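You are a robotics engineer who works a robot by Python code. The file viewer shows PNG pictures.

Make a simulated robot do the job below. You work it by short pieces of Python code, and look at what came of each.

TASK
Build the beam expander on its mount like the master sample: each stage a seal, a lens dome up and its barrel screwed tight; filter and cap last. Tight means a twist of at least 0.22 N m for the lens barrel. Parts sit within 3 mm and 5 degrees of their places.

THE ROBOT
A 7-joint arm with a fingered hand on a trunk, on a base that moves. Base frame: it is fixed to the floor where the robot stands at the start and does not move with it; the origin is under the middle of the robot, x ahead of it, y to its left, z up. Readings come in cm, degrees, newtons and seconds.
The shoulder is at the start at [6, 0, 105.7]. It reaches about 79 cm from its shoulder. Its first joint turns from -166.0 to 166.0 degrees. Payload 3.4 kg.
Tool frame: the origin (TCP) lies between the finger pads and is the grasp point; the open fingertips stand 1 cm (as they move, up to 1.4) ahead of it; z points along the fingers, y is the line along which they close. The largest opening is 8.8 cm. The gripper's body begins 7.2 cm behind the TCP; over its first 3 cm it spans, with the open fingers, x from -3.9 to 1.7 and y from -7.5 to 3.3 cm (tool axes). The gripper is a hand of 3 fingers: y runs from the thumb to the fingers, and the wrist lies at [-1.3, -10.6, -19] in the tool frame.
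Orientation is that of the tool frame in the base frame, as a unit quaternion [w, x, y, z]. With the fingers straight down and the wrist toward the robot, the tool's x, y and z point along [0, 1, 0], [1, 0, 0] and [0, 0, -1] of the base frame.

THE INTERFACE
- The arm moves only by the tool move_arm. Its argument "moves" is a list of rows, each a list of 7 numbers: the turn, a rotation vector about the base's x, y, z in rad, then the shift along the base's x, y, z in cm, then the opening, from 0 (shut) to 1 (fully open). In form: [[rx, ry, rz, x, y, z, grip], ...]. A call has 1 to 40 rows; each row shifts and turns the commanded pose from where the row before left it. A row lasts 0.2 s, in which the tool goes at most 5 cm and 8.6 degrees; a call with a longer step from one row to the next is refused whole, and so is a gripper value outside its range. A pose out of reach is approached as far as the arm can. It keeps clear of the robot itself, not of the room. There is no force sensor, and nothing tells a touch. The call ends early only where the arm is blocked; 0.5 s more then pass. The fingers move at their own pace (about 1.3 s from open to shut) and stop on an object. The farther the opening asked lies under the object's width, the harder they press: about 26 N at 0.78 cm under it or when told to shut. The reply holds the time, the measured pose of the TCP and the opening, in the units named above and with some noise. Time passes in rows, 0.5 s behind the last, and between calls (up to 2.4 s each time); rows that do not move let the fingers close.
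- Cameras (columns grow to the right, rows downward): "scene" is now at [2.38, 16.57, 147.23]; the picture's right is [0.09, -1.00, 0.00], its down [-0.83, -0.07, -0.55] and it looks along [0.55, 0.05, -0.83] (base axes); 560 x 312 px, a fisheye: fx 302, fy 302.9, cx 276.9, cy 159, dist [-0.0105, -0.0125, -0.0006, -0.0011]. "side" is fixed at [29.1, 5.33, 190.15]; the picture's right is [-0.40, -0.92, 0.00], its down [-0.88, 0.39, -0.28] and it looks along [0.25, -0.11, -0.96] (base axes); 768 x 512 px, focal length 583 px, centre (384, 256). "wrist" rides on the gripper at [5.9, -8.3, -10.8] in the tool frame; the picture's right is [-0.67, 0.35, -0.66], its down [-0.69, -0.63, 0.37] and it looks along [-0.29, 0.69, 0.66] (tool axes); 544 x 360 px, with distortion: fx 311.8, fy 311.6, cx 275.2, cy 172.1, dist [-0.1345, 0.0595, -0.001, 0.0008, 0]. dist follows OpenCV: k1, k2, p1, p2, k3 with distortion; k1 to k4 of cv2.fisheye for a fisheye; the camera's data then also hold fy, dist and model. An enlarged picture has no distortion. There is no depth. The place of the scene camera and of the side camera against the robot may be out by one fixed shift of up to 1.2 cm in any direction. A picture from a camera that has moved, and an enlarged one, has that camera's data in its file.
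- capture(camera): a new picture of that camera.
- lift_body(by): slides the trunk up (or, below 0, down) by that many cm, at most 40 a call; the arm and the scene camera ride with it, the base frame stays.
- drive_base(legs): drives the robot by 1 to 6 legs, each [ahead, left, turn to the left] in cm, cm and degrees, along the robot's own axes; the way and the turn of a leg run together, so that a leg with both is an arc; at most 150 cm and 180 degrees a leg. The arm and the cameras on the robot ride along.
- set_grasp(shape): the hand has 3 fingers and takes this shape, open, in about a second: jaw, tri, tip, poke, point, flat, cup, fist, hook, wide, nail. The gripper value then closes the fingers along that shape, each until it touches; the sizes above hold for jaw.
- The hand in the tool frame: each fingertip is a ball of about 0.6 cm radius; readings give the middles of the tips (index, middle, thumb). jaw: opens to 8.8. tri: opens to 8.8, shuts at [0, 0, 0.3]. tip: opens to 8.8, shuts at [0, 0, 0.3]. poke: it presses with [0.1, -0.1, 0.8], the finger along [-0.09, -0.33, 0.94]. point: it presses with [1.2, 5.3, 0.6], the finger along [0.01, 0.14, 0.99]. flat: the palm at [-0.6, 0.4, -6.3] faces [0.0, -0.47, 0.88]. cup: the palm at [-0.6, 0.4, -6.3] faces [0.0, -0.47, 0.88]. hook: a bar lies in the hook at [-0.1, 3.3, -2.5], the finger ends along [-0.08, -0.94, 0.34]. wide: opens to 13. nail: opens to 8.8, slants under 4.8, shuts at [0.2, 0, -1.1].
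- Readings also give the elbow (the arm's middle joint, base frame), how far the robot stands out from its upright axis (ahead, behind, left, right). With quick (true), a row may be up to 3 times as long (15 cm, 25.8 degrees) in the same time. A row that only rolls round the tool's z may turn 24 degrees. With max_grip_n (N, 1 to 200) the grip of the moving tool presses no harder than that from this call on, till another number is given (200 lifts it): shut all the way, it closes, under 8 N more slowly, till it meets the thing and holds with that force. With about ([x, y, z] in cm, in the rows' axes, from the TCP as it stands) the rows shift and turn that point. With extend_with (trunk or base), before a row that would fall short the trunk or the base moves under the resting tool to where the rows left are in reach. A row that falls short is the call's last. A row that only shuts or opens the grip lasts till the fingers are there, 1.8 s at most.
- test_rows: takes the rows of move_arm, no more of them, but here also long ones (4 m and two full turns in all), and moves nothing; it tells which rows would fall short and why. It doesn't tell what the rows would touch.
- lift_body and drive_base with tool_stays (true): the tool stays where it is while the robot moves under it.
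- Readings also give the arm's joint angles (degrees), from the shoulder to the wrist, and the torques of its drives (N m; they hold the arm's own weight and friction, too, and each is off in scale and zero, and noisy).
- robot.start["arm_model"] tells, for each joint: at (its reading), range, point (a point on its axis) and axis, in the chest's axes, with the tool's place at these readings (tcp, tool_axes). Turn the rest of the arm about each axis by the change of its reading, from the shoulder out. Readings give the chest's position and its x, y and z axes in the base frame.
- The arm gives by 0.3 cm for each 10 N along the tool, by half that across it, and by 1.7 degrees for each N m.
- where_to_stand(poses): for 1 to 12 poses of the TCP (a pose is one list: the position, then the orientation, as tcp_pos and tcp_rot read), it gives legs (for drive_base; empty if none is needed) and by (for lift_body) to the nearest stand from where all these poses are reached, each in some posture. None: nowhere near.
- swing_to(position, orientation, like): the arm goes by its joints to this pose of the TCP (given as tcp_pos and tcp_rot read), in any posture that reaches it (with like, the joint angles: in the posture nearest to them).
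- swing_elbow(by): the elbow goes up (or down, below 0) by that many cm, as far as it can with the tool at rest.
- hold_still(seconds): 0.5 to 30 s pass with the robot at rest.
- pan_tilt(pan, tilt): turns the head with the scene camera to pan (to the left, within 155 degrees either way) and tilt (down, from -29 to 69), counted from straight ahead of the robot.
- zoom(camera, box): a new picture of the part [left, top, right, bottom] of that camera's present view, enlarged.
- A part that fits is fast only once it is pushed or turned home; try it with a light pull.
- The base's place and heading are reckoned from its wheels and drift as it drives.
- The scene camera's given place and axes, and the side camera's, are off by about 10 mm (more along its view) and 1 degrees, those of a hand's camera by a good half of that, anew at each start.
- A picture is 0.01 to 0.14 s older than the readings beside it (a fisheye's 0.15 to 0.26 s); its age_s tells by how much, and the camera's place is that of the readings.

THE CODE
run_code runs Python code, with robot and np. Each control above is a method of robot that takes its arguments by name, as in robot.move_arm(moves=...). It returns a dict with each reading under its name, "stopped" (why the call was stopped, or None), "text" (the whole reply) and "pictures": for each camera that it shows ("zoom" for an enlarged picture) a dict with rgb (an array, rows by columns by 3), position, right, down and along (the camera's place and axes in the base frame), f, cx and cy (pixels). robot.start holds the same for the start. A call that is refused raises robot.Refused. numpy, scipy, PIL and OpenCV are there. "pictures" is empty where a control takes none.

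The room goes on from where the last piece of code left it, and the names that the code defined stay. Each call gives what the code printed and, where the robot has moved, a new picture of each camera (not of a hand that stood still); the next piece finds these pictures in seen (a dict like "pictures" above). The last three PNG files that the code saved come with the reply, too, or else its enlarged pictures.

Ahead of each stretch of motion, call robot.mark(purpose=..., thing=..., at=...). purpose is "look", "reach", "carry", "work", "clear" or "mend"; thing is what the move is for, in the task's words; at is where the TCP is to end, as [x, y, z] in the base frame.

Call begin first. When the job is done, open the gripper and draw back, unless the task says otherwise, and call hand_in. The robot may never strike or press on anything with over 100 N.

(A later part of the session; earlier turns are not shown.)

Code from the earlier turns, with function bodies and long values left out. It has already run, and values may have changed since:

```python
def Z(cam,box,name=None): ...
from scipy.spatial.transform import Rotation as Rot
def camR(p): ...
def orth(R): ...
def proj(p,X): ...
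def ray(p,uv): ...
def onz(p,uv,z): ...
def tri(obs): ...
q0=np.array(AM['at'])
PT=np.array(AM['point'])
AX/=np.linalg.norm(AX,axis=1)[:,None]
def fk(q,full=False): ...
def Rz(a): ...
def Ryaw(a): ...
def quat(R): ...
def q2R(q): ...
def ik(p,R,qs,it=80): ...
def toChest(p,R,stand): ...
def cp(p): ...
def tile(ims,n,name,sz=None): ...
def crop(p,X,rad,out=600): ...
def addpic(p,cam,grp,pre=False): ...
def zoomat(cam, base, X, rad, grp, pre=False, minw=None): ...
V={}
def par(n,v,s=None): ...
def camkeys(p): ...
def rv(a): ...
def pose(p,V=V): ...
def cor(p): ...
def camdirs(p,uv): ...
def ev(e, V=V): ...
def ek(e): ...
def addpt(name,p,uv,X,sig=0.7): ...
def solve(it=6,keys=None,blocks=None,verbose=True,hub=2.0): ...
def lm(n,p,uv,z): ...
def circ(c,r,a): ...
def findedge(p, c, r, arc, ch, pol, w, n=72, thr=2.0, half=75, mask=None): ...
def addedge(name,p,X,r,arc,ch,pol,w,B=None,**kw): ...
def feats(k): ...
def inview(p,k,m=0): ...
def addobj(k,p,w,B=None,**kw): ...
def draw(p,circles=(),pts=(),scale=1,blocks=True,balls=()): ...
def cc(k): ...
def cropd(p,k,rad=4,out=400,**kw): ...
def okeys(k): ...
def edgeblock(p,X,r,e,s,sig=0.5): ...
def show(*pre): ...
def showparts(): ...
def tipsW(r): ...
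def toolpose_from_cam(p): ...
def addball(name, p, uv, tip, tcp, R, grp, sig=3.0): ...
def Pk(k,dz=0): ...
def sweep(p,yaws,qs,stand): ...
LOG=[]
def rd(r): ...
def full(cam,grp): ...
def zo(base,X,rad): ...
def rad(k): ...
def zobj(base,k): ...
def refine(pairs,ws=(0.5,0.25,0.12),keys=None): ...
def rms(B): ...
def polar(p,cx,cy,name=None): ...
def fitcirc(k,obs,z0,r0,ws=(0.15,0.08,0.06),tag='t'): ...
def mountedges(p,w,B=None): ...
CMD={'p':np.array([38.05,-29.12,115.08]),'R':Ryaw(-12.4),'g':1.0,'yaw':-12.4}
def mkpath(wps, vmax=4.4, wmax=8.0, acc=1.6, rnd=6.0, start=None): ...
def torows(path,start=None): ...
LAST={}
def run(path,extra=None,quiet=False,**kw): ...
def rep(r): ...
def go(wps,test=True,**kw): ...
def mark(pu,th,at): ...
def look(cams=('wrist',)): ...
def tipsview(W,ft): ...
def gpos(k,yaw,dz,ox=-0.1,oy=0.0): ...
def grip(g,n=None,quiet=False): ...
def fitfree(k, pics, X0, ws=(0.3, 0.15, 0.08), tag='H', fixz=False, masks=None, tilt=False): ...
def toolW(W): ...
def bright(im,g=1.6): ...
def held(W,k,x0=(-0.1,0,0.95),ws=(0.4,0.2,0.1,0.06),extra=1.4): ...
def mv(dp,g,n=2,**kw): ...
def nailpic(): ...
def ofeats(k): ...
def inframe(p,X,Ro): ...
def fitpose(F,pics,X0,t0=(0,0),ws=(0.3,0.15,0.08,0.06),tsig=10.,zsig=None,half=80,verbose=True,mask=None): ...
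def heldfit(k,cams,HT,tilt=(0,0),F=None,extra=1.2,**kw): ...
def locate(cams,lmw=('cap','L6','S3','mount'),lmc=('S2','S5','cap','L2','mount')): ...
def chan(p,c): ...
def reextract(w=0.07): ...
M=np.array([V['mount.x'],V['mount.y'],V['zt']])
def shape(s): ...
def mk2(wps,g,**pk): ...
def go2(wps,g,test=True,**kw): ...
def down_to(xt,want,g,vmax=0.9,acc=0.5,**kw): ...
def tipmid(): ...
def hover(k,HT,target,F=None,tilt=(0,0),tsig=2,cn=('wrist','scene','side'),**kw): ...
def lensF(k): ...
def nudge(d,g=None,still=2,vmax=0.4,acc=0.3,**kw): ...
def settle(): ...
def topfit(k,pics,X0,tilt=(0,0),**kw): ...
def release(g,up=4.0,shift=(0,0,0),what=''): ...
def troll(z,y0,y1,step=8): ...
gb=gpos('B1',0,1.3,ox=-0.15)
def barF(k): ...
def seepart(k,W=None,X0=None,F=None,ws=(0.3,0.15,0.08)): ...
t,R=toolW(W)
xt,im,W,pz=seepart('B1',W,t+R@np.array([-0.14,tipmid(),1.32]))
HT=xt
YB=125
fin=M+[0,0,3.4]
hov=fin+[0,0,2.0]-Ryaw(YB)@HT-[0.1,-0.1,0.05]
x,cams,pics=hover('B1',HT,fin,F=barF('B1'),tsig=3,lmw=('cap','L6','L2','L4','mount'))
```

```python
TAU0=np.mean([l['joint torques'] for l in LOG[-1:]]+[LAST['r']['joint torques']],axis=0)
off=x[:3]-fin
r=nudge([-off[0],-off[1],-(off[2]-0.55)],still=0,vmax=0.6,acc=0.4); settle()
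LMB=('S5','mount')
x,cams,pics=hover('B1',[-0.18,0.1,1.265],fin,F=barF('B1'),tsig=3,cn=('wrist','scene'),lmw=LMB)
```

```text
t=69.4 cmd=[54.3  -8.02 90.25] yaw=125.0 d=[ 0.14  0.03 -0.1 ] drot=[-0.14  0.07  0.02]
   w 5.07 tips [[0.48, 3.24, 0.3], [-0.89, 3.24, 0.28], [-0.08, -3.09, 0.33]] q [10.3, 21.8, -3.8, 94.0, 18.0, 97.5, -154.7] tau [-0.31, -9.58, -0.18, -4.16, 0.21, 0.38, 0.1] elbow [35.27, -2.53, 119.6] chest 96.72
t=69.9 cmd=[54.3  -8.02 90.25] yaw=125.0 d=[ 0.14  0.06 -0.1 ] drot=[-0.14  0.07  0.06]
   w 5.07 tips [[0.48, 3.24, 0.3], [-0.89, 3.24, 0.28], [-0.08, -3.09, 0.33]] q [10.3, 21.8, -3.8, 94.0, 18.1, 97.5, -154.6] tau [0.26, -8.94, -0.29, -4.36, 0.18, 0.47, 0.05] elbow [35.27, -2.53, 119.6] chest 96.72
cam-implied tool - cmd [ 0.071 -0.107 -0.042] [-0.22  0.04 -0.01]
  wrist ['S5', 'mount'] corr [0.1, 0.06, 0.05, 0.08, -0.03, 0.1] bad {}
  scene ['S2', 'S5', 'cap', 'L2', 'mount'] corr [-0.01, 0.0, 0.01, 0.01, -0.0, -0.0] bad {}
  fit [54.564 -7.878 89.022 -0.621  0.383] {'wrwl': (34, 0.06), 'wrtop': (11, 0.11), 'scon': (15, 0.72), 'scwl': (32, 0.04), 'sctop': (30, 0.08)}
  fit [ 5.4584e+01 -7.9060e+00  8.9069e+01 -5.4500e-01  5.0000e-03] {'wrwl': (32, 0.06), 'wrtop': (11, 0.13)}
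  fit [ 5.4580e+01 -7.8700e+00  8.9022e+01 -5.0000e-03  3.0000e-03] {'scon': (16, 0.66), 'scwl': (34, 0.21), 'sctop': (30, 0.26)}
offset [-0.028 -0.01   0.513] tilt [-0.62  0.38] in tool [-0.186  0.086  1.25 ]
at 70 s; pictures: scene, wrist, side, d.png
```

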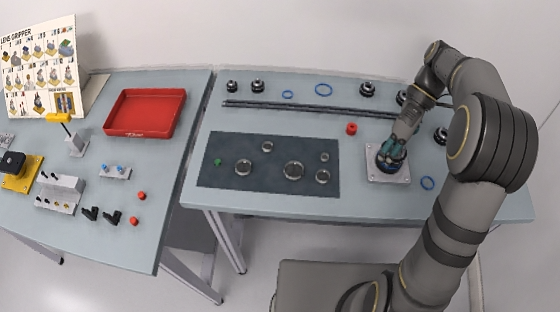

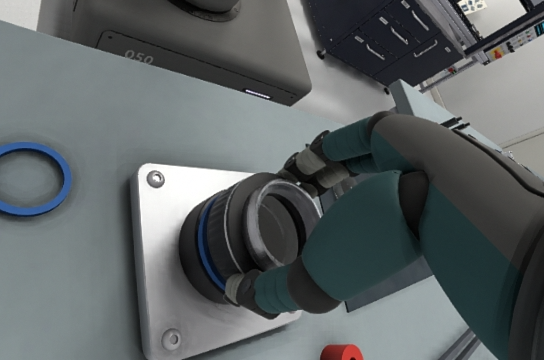

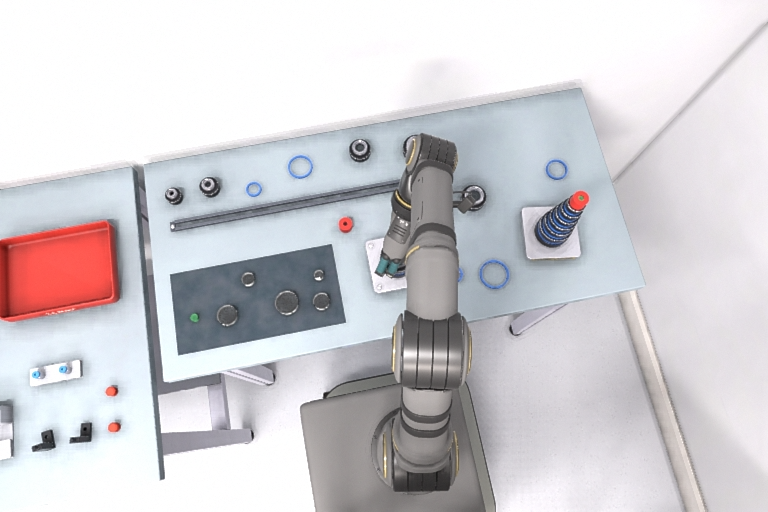

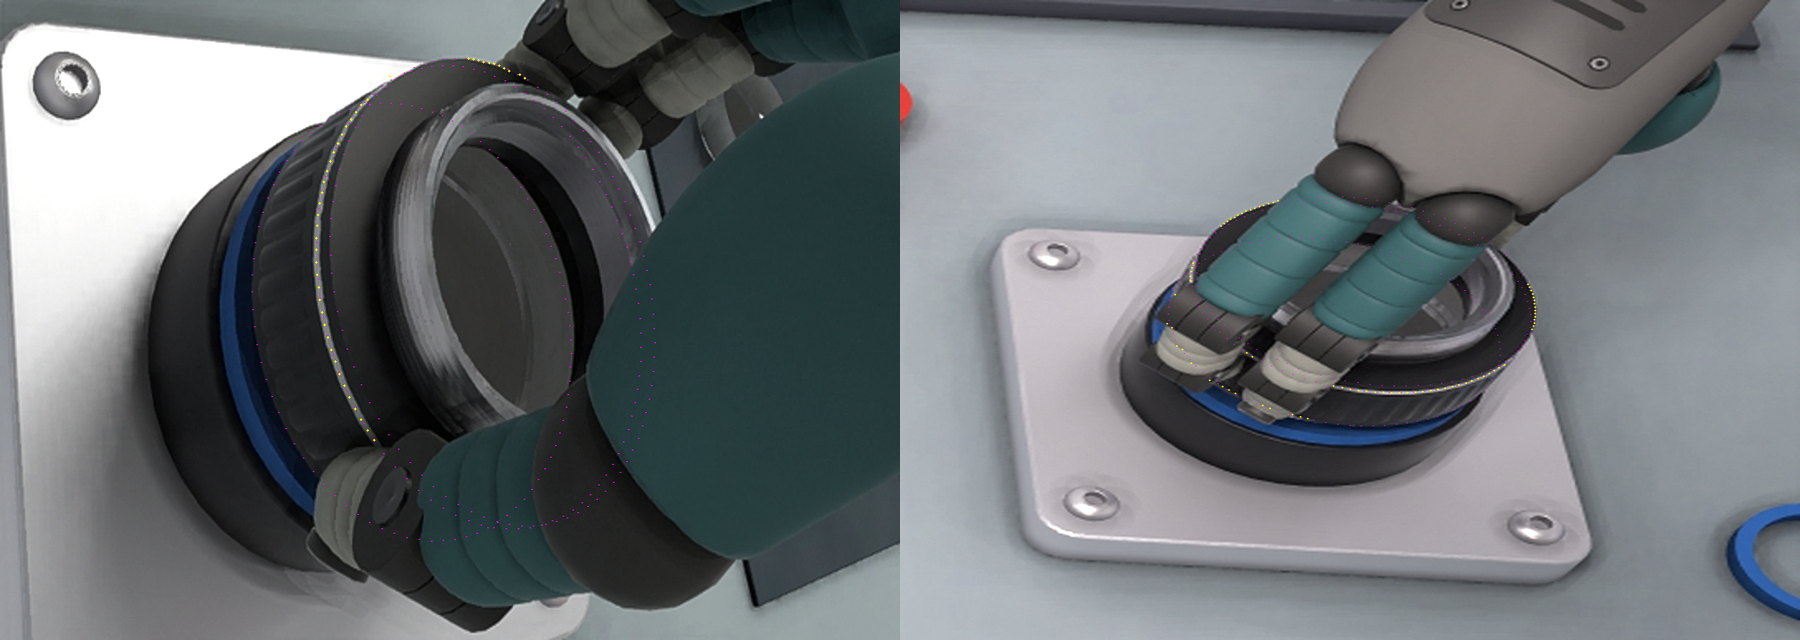

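```python
off=x[:3]-fin
r=nudge([-off[0],-off[1],-0.48],still=0,vmax=0.2,acc=0.2); settle()
def barF2(k): return [f for f in barF(k) if f[0]!='on']
x,cams,pics=hover('B1',[-0.18,0.09,1.25],fin,F=barF2('B1'),tsig=3,cn=('wrist','scene'),lmw=LMB)
```

```text
t=70.9 cmd=[54.33 -8.01 89.77] yaw=125.0 d=[ 0.1  -0.03  0.1 ] drot=[-0.03  0.11  0.02]
   w 5.07 tips [[0.48, 3.24, 0.3], [-0.89, 3.24, 0.28], [-0.13, -3.18, 0.19]] q [10.4, 22.0, -3.7, 94.2, 18.1, 97.2, -154.9] tau [0.38, -7.05, -0.65, -3.11, -0.24, -0.07, 0.03] elbow [35.49, -2.74, 119.63] chest 96.73
t=71.4 cmd=[54.33 -8.01 89.77] yaw=125.0 d=[ 0.1  -0.03  0.1 ] drot=[-0.03  0.11  0.06]
   w 5.07 tips [[0.48, 3.24, 0.3], [-0.89, 3.24, 0.28], [-0.13, -3.18, 0.19]] q [10.4, 22.0, -3.7, 94.2, 18.1, 97.2, -154.9] tau [0.44, -7.24, -0.89, -3.12, -0.29, -0.12, 0.03] elbow [35.49, -2.74, 119.63] chest 96.72
cam-implied tool - cmd [ 0.122 -0.017  0.337] [-0.06  0.   -0.07]
  wrist ['S5', 'mount'] corr [0.03, -0.03, -0.04, -0.04, -0.02, 0.17] bad {}
  scene ['S2', 'S5', 'cap', 'L2', 'mount'] corr [-0.01, -0.0, 0.01, 0.01, -0.01, -0.0] bad {}
  fit [ 5.4591e+01 -7.8710e+00  8.8874e+01 -4.8000e-02 -5.1000e-02] {'wrwl': (33, 0.06), 'wrtop': (14, 0.22), 'scwl': (34, 0.04), 'sctop': (30, 0.07)}
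  fit [54.577 -7.824 88.823  0.128  0.142] {'wrwl': (33, 0.06), 'wrtop': (14, 0.16)}
  fit [ 5.4589e+01 -7.8690e+00  8.8874e+01  0.0000e+00 -1.0000e-03] {'scwl': (34, 0.03), 'sctop': (30, 0.07)}
offset [-0.    -0.003  0.365] tilt [-0.05 -0.05] in tool [-0.221  0.082  1.188]
at 71 s; pictures: scene, wrist, side, d.png
```

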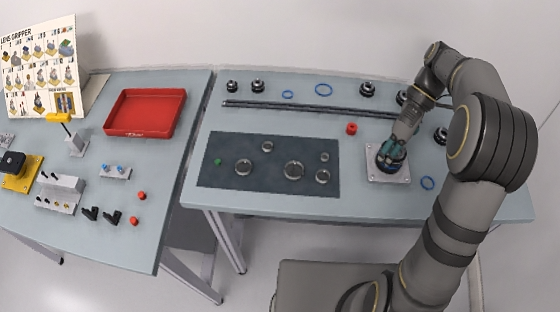

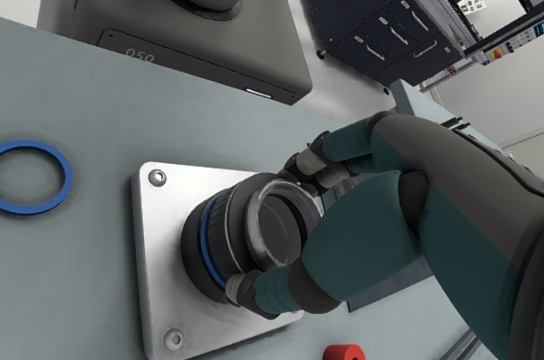

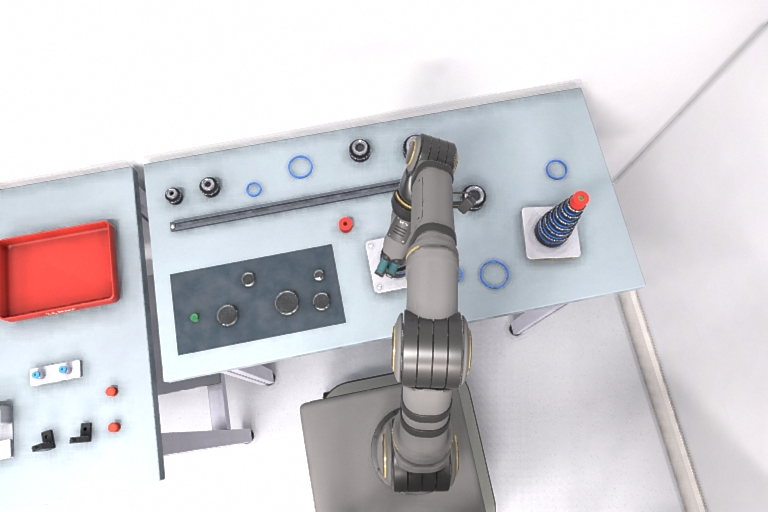

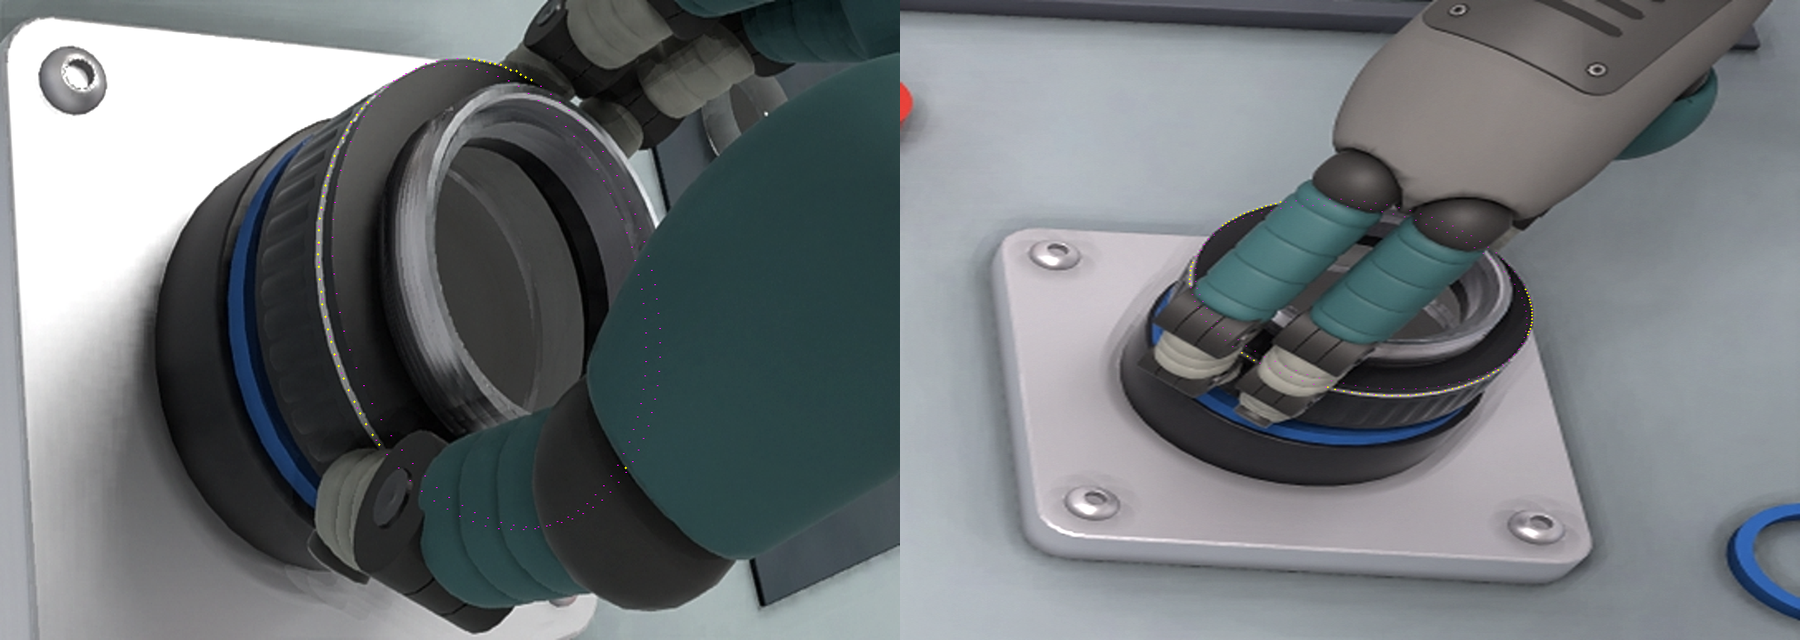

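```python
# gravity model from the free poses so far, to read the twist from the joint torques
def regs(q):
    R=np.eye(3); t=np.zeros(3); pts=[]; axs=[]; Rs=[]
    for i in range(7):
        pts.append(R@PT[i]+t); axs.append(R@AX[i]); Ri=Rot.from_rotvec(AX[i]*np.radians(q[i]-q0[i])).as_matrix(); t=t+R@(PT[i]-Ri@PT[i]); R=R@Ri; Rs.append(R.copy())
    A=np.zeros((7,28+7)); g=np.array([0,0,9.81])
    for j in range(7):
        for i in range(j,7):
            A[j,4*i]=axs[j]@np.cross((pts[i]-pts[j])/100,g)
            for k in range(3): A[j,4*i+1+k]=axs[j]@np.cross(Rs[i][:,k]*0.1,g)
        A[j,28+j]=0.3
    return A
SIG=np.array([0.27,0.3,0.17,0.2,0.055,0.055,0.03])
FREE=[]
def addfree(r): FREE.append((np.array(r['joint angles']),np.array(r['joint torques'])))
for l in LOG:
    if l['time'] in (1.8,3.7,7.2,8.5,16.0,19.8,23.0,27.3,28.7,29.2,29.8,33.1,37.4,41.3,45.2,46.4,51.2,52.6,57.3,59.7,61.7,63.1,67.5,69.4): addfree(l)
def gfit():
    global GP
    A=np.vstack([regs(q)/SIG[:,None] for q,t in FREE]); b=np.concatenate([t/SIG for q,t in FREE])
    GP=np.linalg.solve(A.T@A+np.eye(35)*0.5,A.T@b); print('gravity fit rms',np.sqrt(((A@GP-b).reshape(-1,7)**2).mean(0)).round(2)*SIG,len(FREE))
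gfit()
def wrench(r,at=(-0.2,0.08,0.3),base=None):
    # what the hand exerts: force (tool axes) and twist about the tool's z (clockwise from above = +)
    q=np.array(r['joint angles']); t,R,pts,axs=fk(q,True); c=t+R@np.array(at)
    J=np.c_[np.cross(axs,(c-pts)/100)@R,axs@R]; d=np.array(r['joint torques'])-(regs(q)@GP if base is None else base)
    Wt=J/SIG[:,None]; H=Wt.T@Wt+np.diag(1/np.array([15,15,15,0.08,0.04,2.])**2); w=np.linalg.solve(H,Wt.T@(d/SIG))
    print('   force',w[:3].round(1),'moment',w[3:].round(2),'sd',np.sqrt(np.linalg.inv(H)[5,5]).round(2)); return w
wrench(LAST['r'])
AXT=np.array([-0.2,0.085,0])
def screw(dy,dz=0,wmax=8.2,acc=3.0,g=0,**kw):
    ax=CMD['p']+Ryaw(CMD['yaw'])@AXT; L=abs(dy); vm=min(wmax,np.sqrt(acc*L)); T=L/vm+vm/acc; N=int(np.ceil(T)); path=[]; ta=vm/acc
    for t in np.linspace(0,T,N+1)[1:]:
        s=(0.5*acc*t*t if t<ta else (L-0.5*acc*(T-t)**2 if t>T-ta else vm*(t-ta/2)))/L
        y=CMD['yaw']+dy*s; path.append(np.r_[ax-Ryaw(y)@AXT+[0,0,dz*s],y,g])
    tt=robot.test_rows(moves=torows(path)[:40])['text']
    if not tt.startswith('every row'): print(tt); raise RuntimeError
    r=run(path,**kw); wrench(r); return r
def barheight(k,fin,cn=('wrist','scene'),lmw=('mount',),z0=0.2):
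    cams=look(cn); locate(cams,lmw=lmw,lmc=('S5','cap','L6','mount'))
    pics=[zo(c,fin+[0,0,1.2],rad(k)+1.2) for c in cams]; out=[]
    for p in pics:
        V['H.z']=fin[2]+z0
        for w in (0.25,0.1,0.05):
            B={}; addedge('H:wl',p,['mount.x','mount.y',['H.z',k+'.hw']],k+'.r','near','lum',0,w,B=B,half=65)
            if B: solve(3,keys=['H.z'],blocks=B,verbose=False,hub=1.0)
        out.append(round(V['H.z']-fin[2],3)); print('  ',p['cam'],'height above final',out[-1],rms(B))
    tile([bright(draw(p,scale=2),1.2) for p in pics],2,'d.png',(900,640)); return out,cams,pics
mark('work','first barrel',CMD['p'])
r=screw(-95)
h,cams,pics=barheight('B1',fin,lmw=('cap','L6','S3','mount'))
```

```text
gravity fit rms [0.1998  0.315   0.1241  0.168   0.03245 0.06215 0.0285 ] 24
   force [ 1.3 -0.8  5.1] moment [-0.01 -0.01 -0.01] sd 0.04
t=74.8 cmd=[54.27 -7.7  89.77] yaw=30.0 d=[0.15 0.09 0.06] drot=[0.   0.   0.16]
   w 5.04 tips [[0.48, 3.24, 0.3], [-0.89, 3.24, 0.28], [-0.13, -3.18, 0.19]] q [14.1, -7.6, -9.5, 130.6, 44.3, 49.7, -93.6] tau [0.11, -3.19, 0.16, -2.21, -0.16, 0.11, 0.07] elbow [23.42, 2.13, 122.95] chest 96.72
   force [ 1.1 -0.4  5.4] moment [ 0.02 -0.02  0.04] sd 0.04
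cam-implied tool - cmd [ 0.146 -0.003  0.168] [-0.03  0.05  0.1 ]
  wrist ['cap', 'L6', 'S3', 'mount'] corr [-0.01, -0.03, 0.07, 0.02, -0.06, -0.02] bad {}
  scene ['S5', 'cap', 'L6', 'mount'] corr [-0.02, 0.01, 0.01, 0.01, -0.0, 0.0] bad {}
   wrist height above final 0.339 {'H:wl@346': 0.21}
   scene height above final 0.34 {'H:wl@347': 0.06}
at 75 s; pictures: scene, wrist, side, d.png
```

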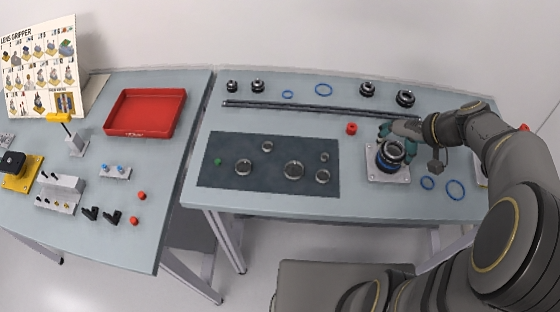

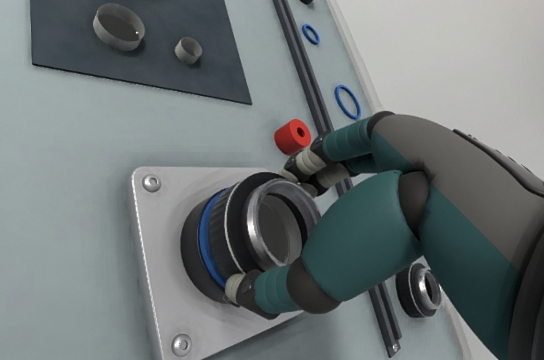

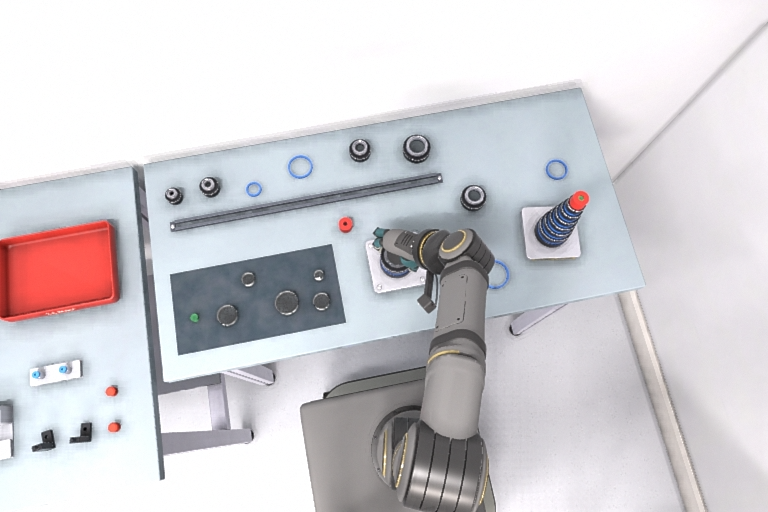

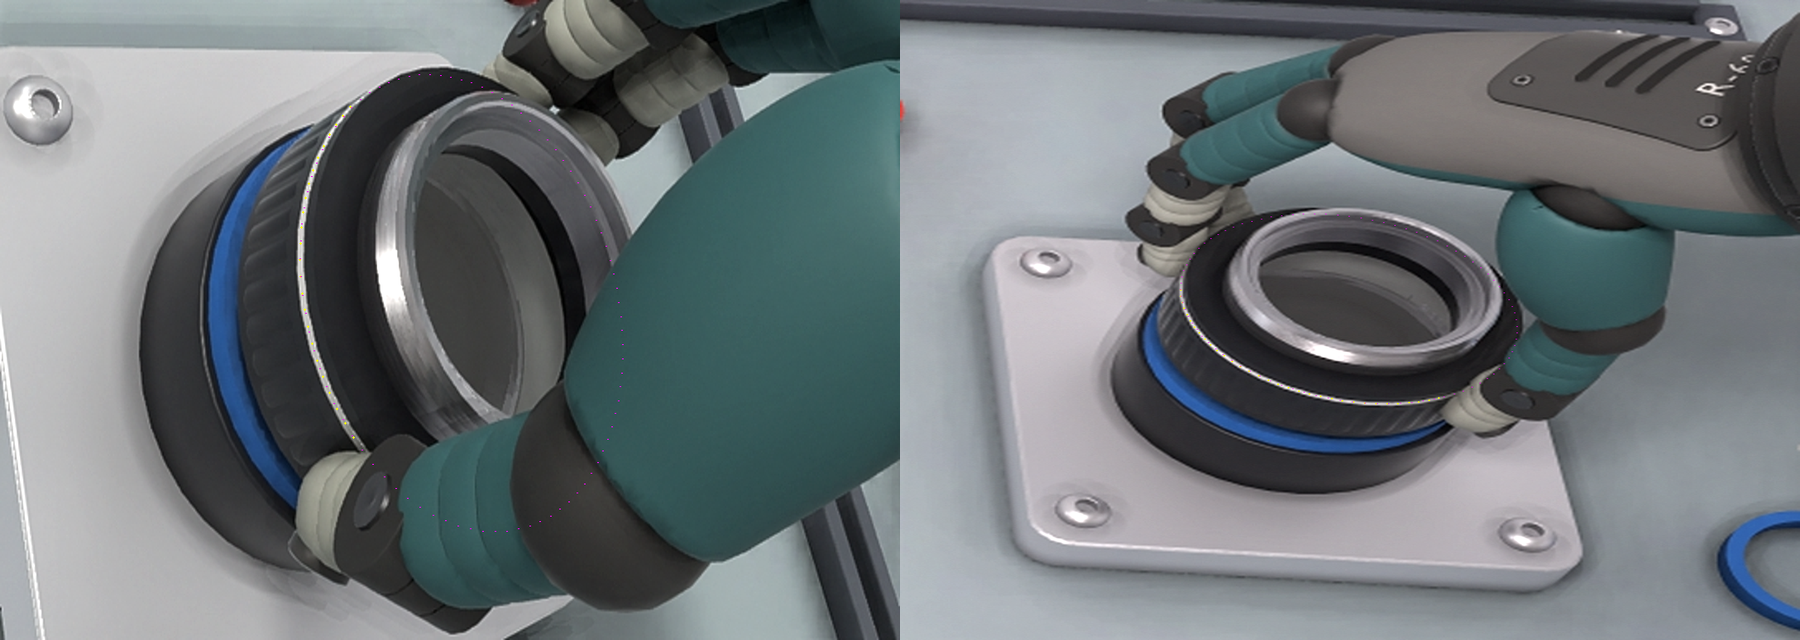

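```python
r=screw(-200)
h,cams,pics=barheight('B1',fin,lmw=('S5','S2','mount'))
```

```text
t=80.6 cmd=[54.57 -8.01 89.77] yaw=-170.0 d=[ 0.07  0.05 -0.01] drot=[-0.09  0.07 -0.18]
   w 5.06 tips [[0.46, 3.24, 0.31], [-0.94, 3.24, 0.36], [-0.13, -3.18, 0.19]] q [122.4, -62.3, 90.7, 94.9, 30.0, 105.9, 117.6] tau [1.17, 6.64, -4.19, -1.44, -0.02, -0.39, 0.11] elbow [42.4, 16.23, 108.92] chest 96.79
   force [2.2 0.5 6.7] moment [-0.07  0.    0.04] sd 0.04
cam-implied tool - cmd [ 0.15  -0.027  0.28 ] [-0.15  0.03 -0.27]
  wrist ['S5', 'S2', 'mount'] corr [-0.06, 0.03, -0.14, -0.15, -0.08, 0.04] bad {'mount:on@352': 0.95}
  scene ['S5', 'cap', 'L6', 'mount'] corr [0.01, -0.01, 0.0, 0.02, 0.01, -0.02] bad {}
   wrist height above final 0.291 {'H:wl@357': 0.08}
   scene height above final 0.289 {'H:wl@358': 0.05}
at 81 s; pictures: scene, wrist, side, d.png
```

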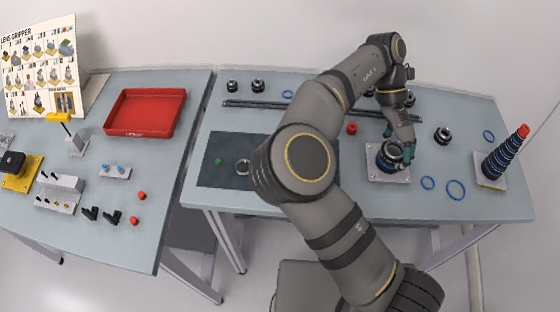

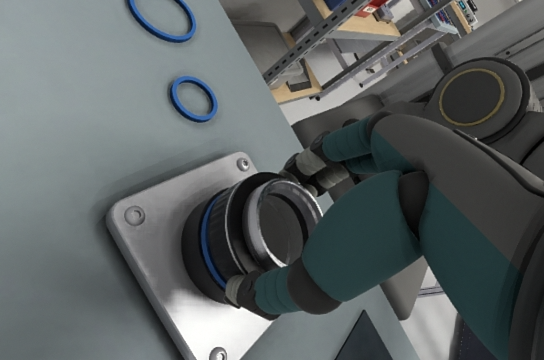

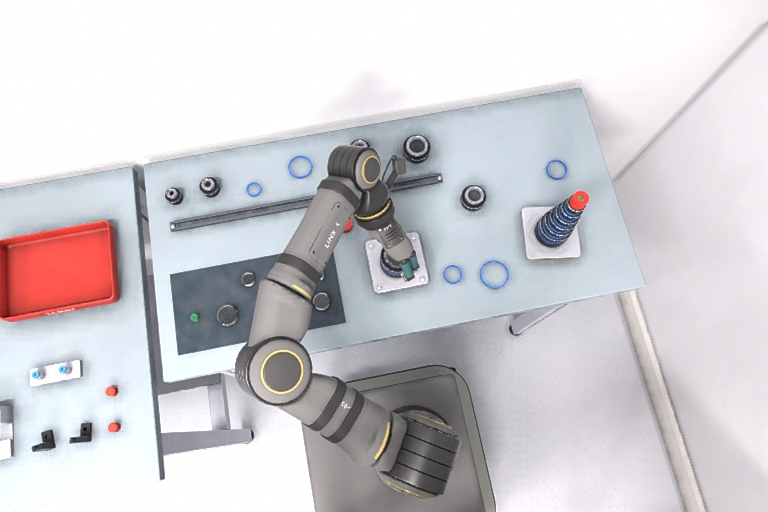

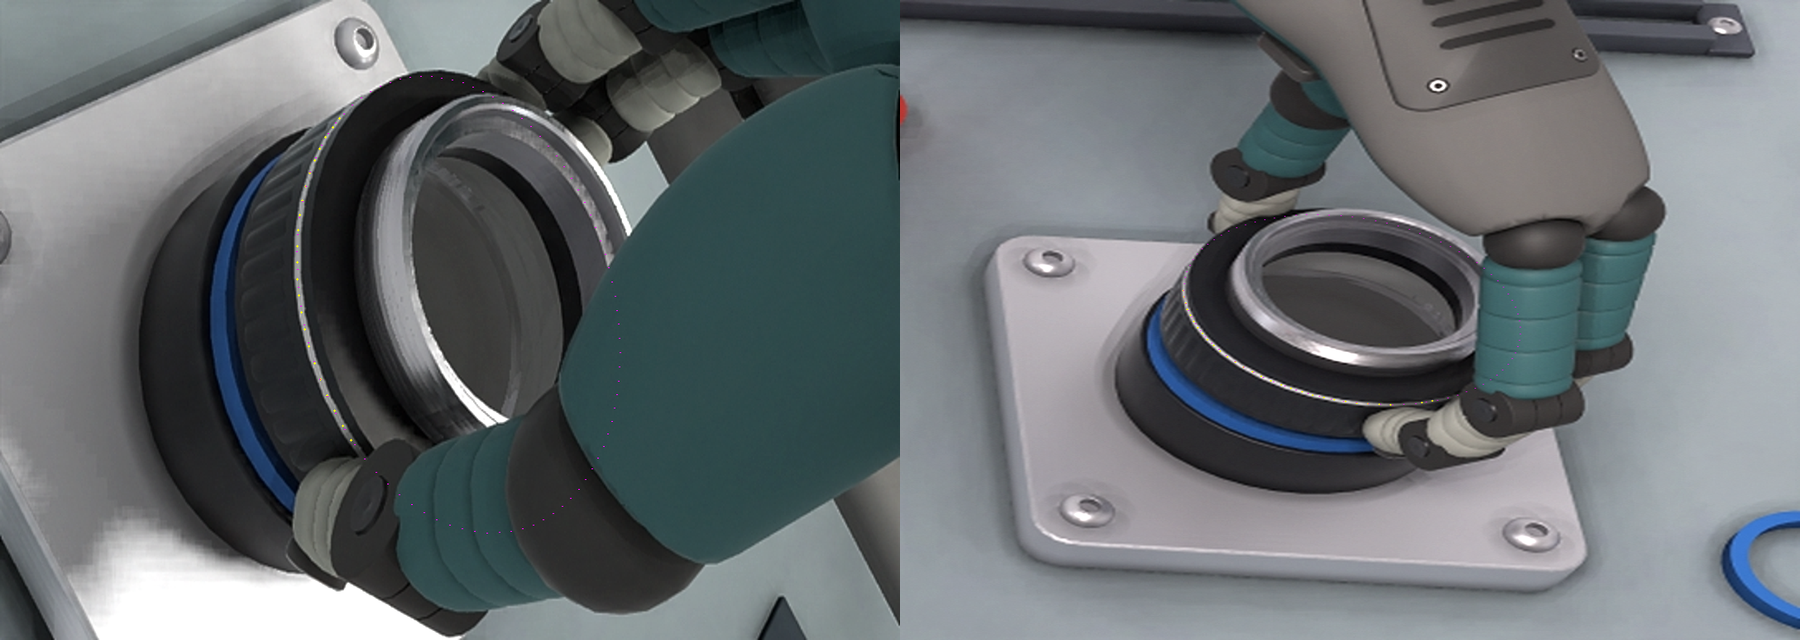

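```python
def rollrows(dy,wmax,acc):
    L=abs(dy); vm=min(wmax,np.sqrt(acc*L)); T=L/vm+vm/acc; N=int(np.ceil(T)); ta=vm/acc; S=[0]
    for t in np.linspace(0,T,N+1)[1:]: S.append((0.5*acc*t*t if t<ta else (L-0.5*acc*(T-t)**2 if t>T-ta else vm*(t-ta/2)))/L)
    return np.diff(S)*dy
def roll(dy,g,wmax=12,acc=4,pre=None,post=None,quiet=False,**kw):
    # pure roll about the barrel's axis; pre/post: a grip-only row before / after
    ab=Ryaw(CMD['yaw'])@AXT; ax=CMD['p']+ab
    rows=[[0,0,float(np.radians(d)),0,0,0,float(g)] for d in rollrows(dy,wmax,acc)]
    if pre is not None: rows=[[0,0,0,0,0,0,float(pre)]]+rows
    if post is not None: rows=rows+[[0,0,0,0,0,0,float(post)]]
    tt=robot.test_rows(moves=rows,about=[float(a) for a in ab])['text']
    if not tt.startswith('every row'): print(tt); raise RuntimeError
    r=robot.move_arm(moves=rows,about=[float(a) for a in ab],**kw)
    y=CMD['yaw']+dy; CMD.update(yaw=y,R=Ryaw(y),p=ax-Ryaw(y)@AXT,g=g if post is None else post); LAST['r']=r
    LOG.append({**{k:v for k,v in r.items() if k!='pictures'},'cmd':np.r_[CMD['p'],CMD['yaw'],CMD['g']]})
    if r['stopped']: print('STOPPED',r['text']); raise RuntimeError
    if not quiet: rep(r)
    return r
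GO=7.4/8.8
r=roll(305,GO,wmax=17,acc=5,pre=GO); addfree(r)
W=look(); t,R=toolW(W); xt,im,W,pz=seepart('B1',W,fin+[0,0,0.29],F=barF2('B1'))
```

```text
t=86.4 cmd=[54.37 -8.03 89.77] yaw=135.0 d=[ 0.17 -0.08 -0.12] drot=[ 0.26 -0.02 -0.08]
   w 7.32 tips [[0.48, 4.31, 0.24], [-1.0, 4.29, 0.34], [0.01, -4.42, 0.14]] q [-1.2, 24.2, -15.6, 92.4, 17.3, 100.1, -165.0] tau [0.22, -8.57, -0.59, -4.23, 0.03, 0.52, 0.02] elbow [36.67, -1.06, 119.05] chest 96.69
cam-implied tool - cmd [ 0.195 -0.037 -0.127] [ 0.22 -0.07 -0.08]
  fit [ 5.4638e+01 -7.8070e+00  8.8629e+01 -1.0000e-03 -0.0000e+00] {'wrwl': (41, 0.1), 'wrtop': (13, 0.15)}
B1 seen-model [ 0.05  0.06 -0.17] in tool [-0.234  0.127  1.019]
at 86 s; pictures: scene, wrist, side, 494_zoom.png
```

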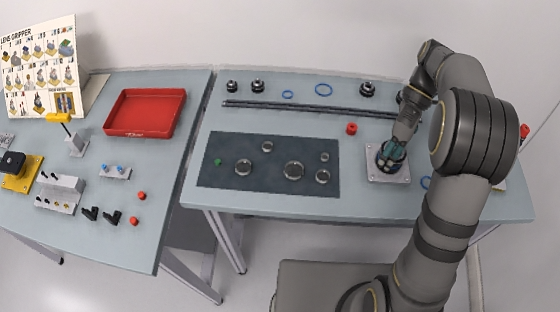

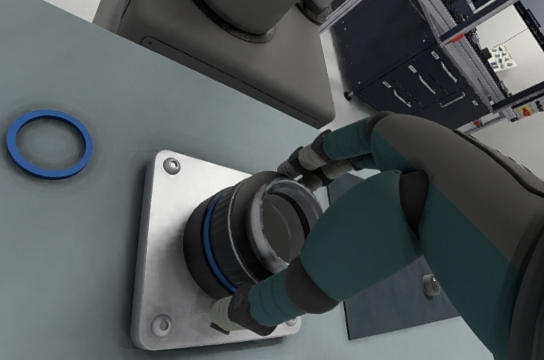

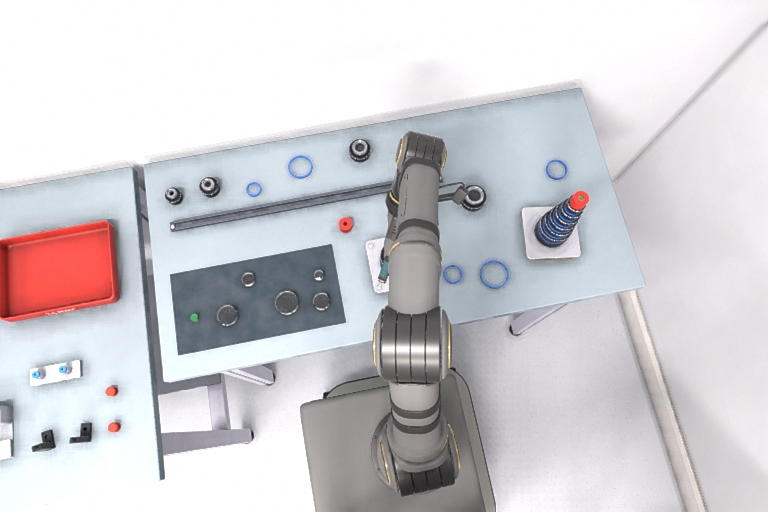

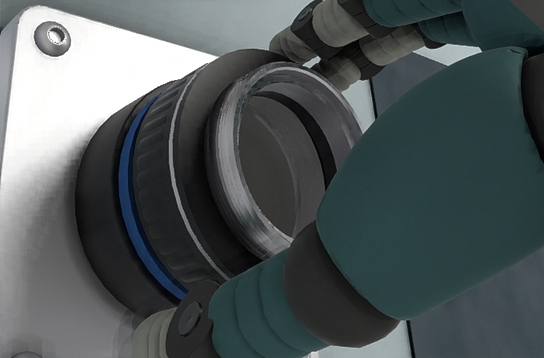

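```python
r=roll(-320,0,wmax=12,acc=4,pre=0,max_grip_n=10); wrench(r)
h,cams,pics=barheight('B1',fin,lmw=('S5','S2','mount'))
```

```text
t=94.1 cmd=[54.51 -8.03 89.77] yaw=-185.0 d=[ 0.18 -0.07 -0.06] drot=[0.26 0.39 0.06]
   w 5.2 tips [[0.54, 3.36, 0.49], [-1.01, 3.26, 0.22], [-0.03, -3.24, 0.24]] q [128.7, -57.8, 96.6, 92.0, 31.2, 110.0, 132.4] tau [-0.08, 8.71, -5.82, -2.89, -0.28, 0.34, 0.02] elbow [43.09, 13.75, 110.49] chest 96.84
   force [-0.  -0.7 -2.1] moment [ 0.   -0.   -0.04] sd 0.04
cam-implied tool - cmd [ 0.202 -0.077 -0.094] [0.13 0.18 0.04]
  wrist ['S5', 'mount'] corr [-0.02, 0.01, 0.04, -0.02, 0.02, 0.02] bad {}
  scene ['S5', 'cap', 'L6', 'mount'] corr [-0.03, 0.04, 0.09, 0.02, -0.01, -0.03] bad {'L6:in@367': 1.25}
   wrist height above final 0.193 {'H:wl@369': 0.13}
   scene height above final 0.201 {'H:wl@370': 0.16}
at 94 s; pictures: scene, wrist, side, d.png
```

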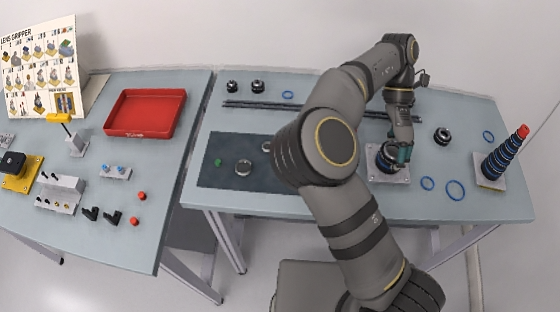

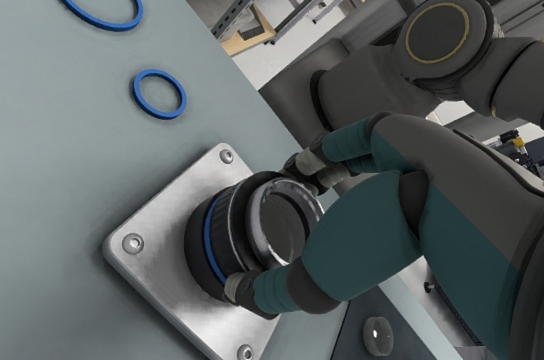

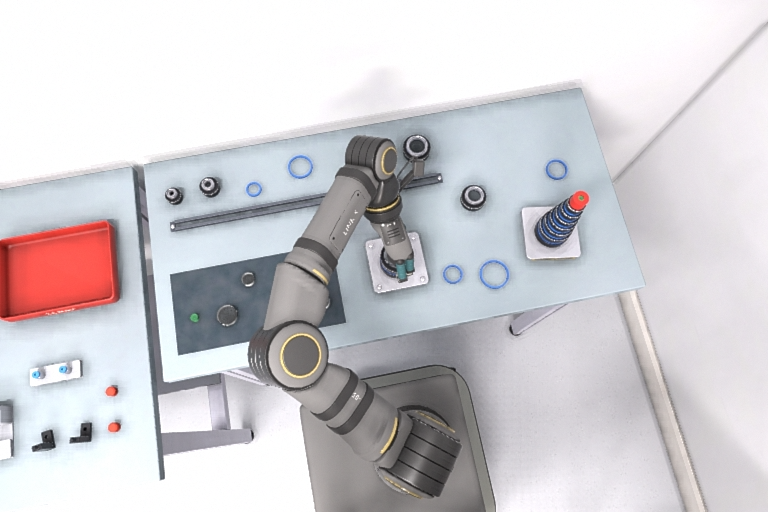

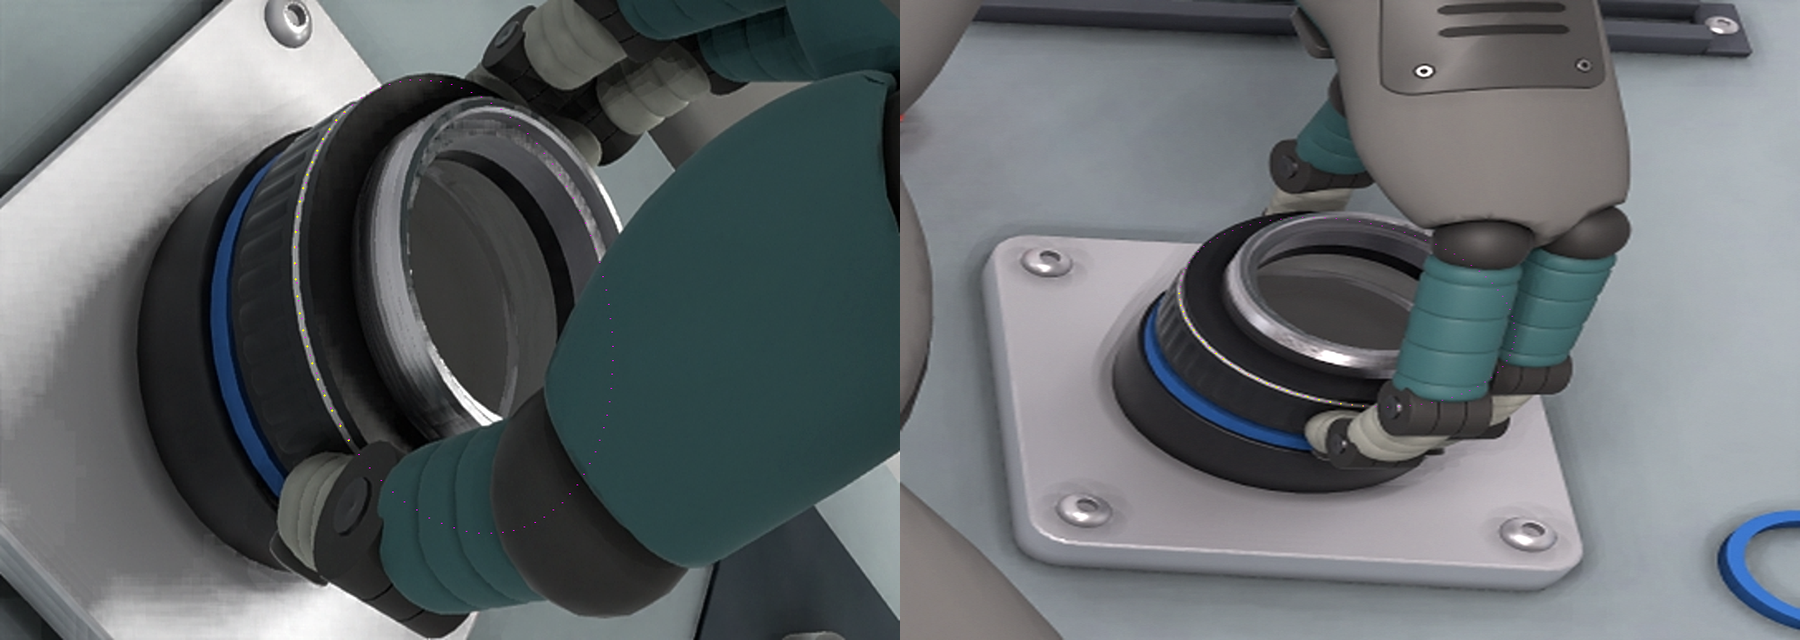

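```python
r=roll(320,GO,wmax=17,acc=5,pre=GO); addfree(r)
r=roll(-320,0,wmax=12,acc=4,pre=0,max_grip_n=10); wrench(r)
h,cams,pics=barheight('B1',fin,lmw=('S5','mount'),z0=0.1)
```

```text
t=100.8 cmd=[54.37 -8.03 89.77] yaw=135.0 d=[ 0.34 -0.1   0.04] drot=[ 0.21  0.09 -0.33]
   w 7.45 tips [[0.48, 4.35, 0.41], [-1.03, 4.36, 0.27], [0.01, -4.43, 0.24]] q [-10.4, 25.9, -27.3, 92.3, 20.8, 101.3, -168.3] tau [-0.37, -9.3, -1.27, -3.8, 0.11, 0.37, 0.09] elbow [37.37, 0.36, 118.69] chest 96.79
t=108.5 cmd=[54.51 -8.03 89.77] yaw=-185.0 d=[ 0.18  0.14 -0.23] drot=[-0.23  0.25 -0.11]
   w 5.41 tips [[0.52, 3.34, 0.39], [-0.92, 3.24, 0.27], [-0.03, -3.2, 0.3]] q [128.9, -54.7, 99.2, 92.0, 28.9, 108.6, 135.2] tau [0.44, 8.85, -5.73, -2.94, -0.53, 0.29, 0.06] elbow [42.46, 13.47, 111.39] chest 96.74
   force [ 1.1 -0.1 -2.2] moment [-0.   -0.   -0.04] sd 0.04
cam-implied tool - cmd [ 0.344 -0.097 -0.002] [-0.24  0.14 -0.17]
  wrist ['S5', 'mount'] corr [-0.15, 0.04, -0.03, 0.05, 0.01, 0.01] bad {}
  scene ['S5', 'cap', 'L6', 'mount'] corr [0.0, 0.0, 0.01, 0.01, 0.0, -0.02] bad {}
   wrist height above final 0.114 {'H:wl@379': 0.09}
   scene height above final 0.116 {'H:wl@380': 0.05}
at 109 s; pictures: scene, wrist, side, d.png
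```

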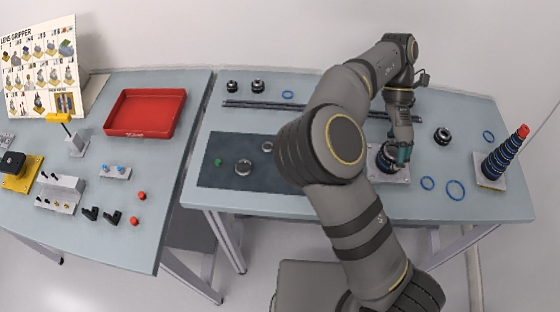

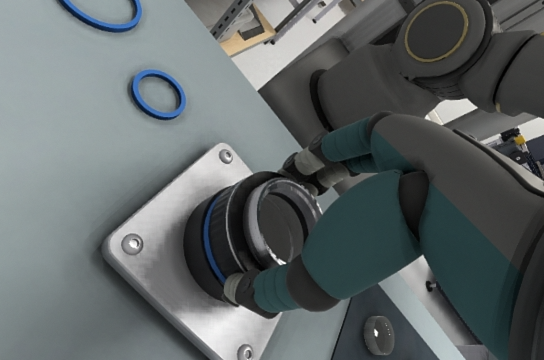

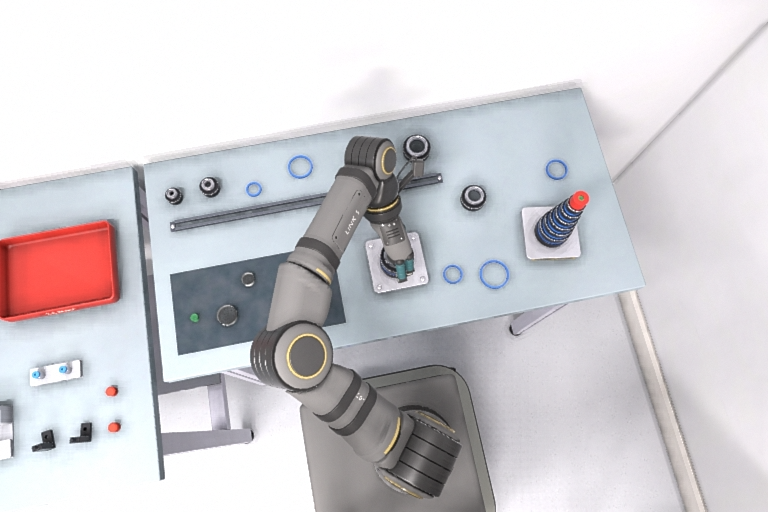

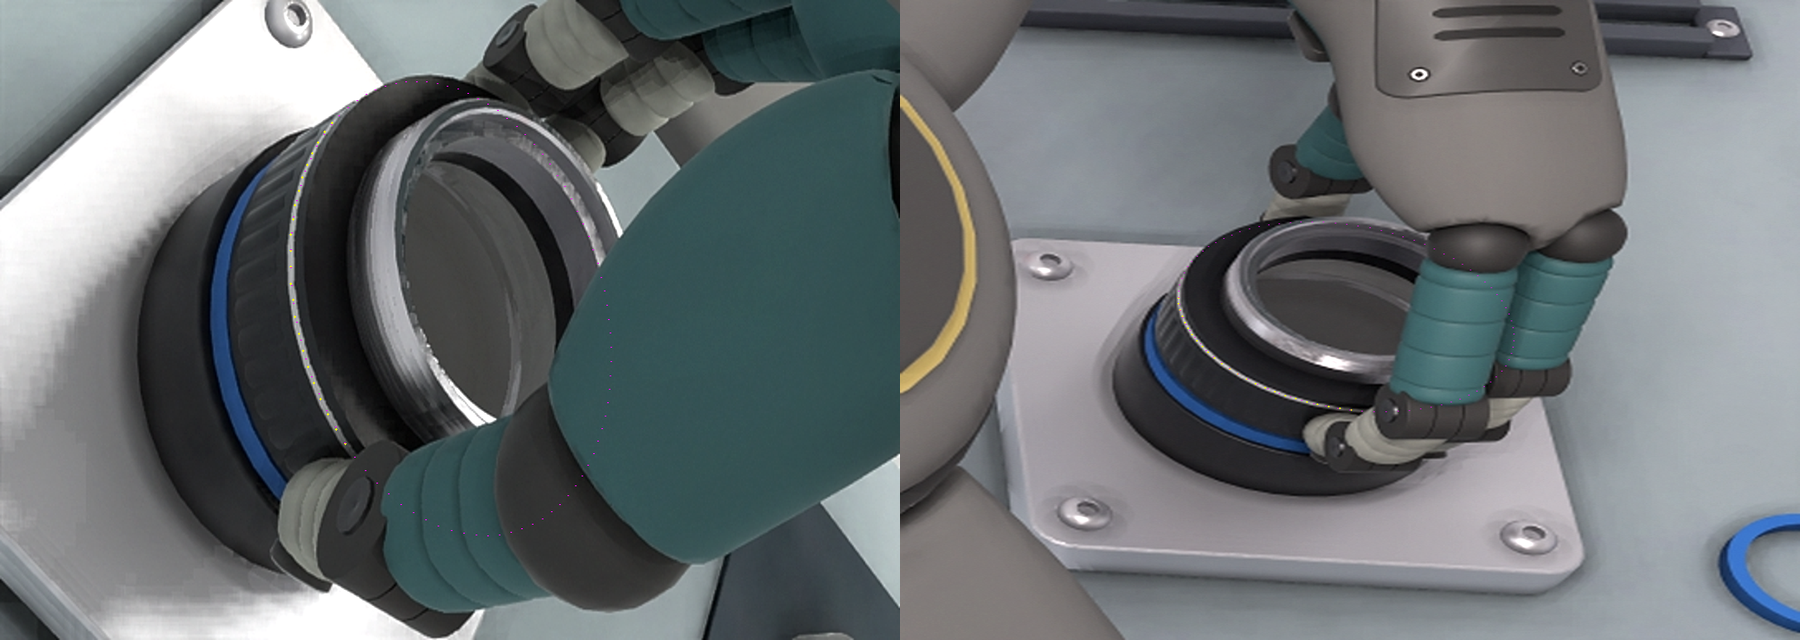

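```python
r=roll(315,GO,wmax=17,acc=5,pre=GO); addfree(r)
r=roll(-280,0,wmax=12,acc=4,pre=0,max_grip_n=10); wrench(r)
h,cams,pics=barheight('B1',fin,lmw=('S5','S2','mount'),z0=0.04)
```

```text
t=114.8 cmd=[54.35 -8.02 89.77] yaw=130.0 d=[ 0.15 -0.02 -0.09] drot=[ 0.36  0.01 -0.27]
   w 7.66 tips [[0.62, 4.29, 0.38], [-0.87, 4.3, 0.26], [-0.03, -4.41, 0.24]] q [-14.2, 26.5, -33.6, 93.2, 24.8, 101.2, -166.7] tau [-0.05, -8.86, -1.84, -4.09, 0.11, 0.41, 0.07] elbow [37.61, 1.14, 118.76] chest 96.74
t=122.4 cmd=[54.62 -7.96 89.77] yaw=-150.0 d=[ 0.16  0.03 -0.14] drot=[-0.24  0.27  0.16]
   w 5.45 tips [[0.52, 3.24, 0.35], [-1.09, 3.33, 0.4], [-0.01, -3.2, 0.28]] q [115.0, -46.8, 99.6, 101.0, 13.4, 90.5, 115.1] tau [-0.02, 7.25, -5.34, -3.34, -0.64, 0.16, 0.06] elbow [38.08, 15.8, 114.45] chest 96.73
   force [ 0.5  0.3 -2.2] moment [ 0.01  0.   -0.02] sd 0.04
cam-implied tool - cmd [ 0.143 -0.078 -0.025] [-0.23  0.18  0.17]
  wrist ['S5', 'S2', 'mount'] corr [0.03, 0.03, 0.01, -0.12, -0.03, -0.01] bad {'mount:on@385': 0.99}
  scene ['S5', 'cap', 'L6', 'mount'] corr [-0.06, 0.06, 0.07, -0.01, -0.01, -0.01] bad {'L6:of@388': 2.35, 'L6:on@388': 2.21, 'L6:in@388': 1.89}
   wrist height above final 0.029 {'H:wl@390': 0.07}
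   scene height above final 0.025 {'H:wl@391': 0.16}
at 122 s; pictures: scene, wrist, side, d.png
```

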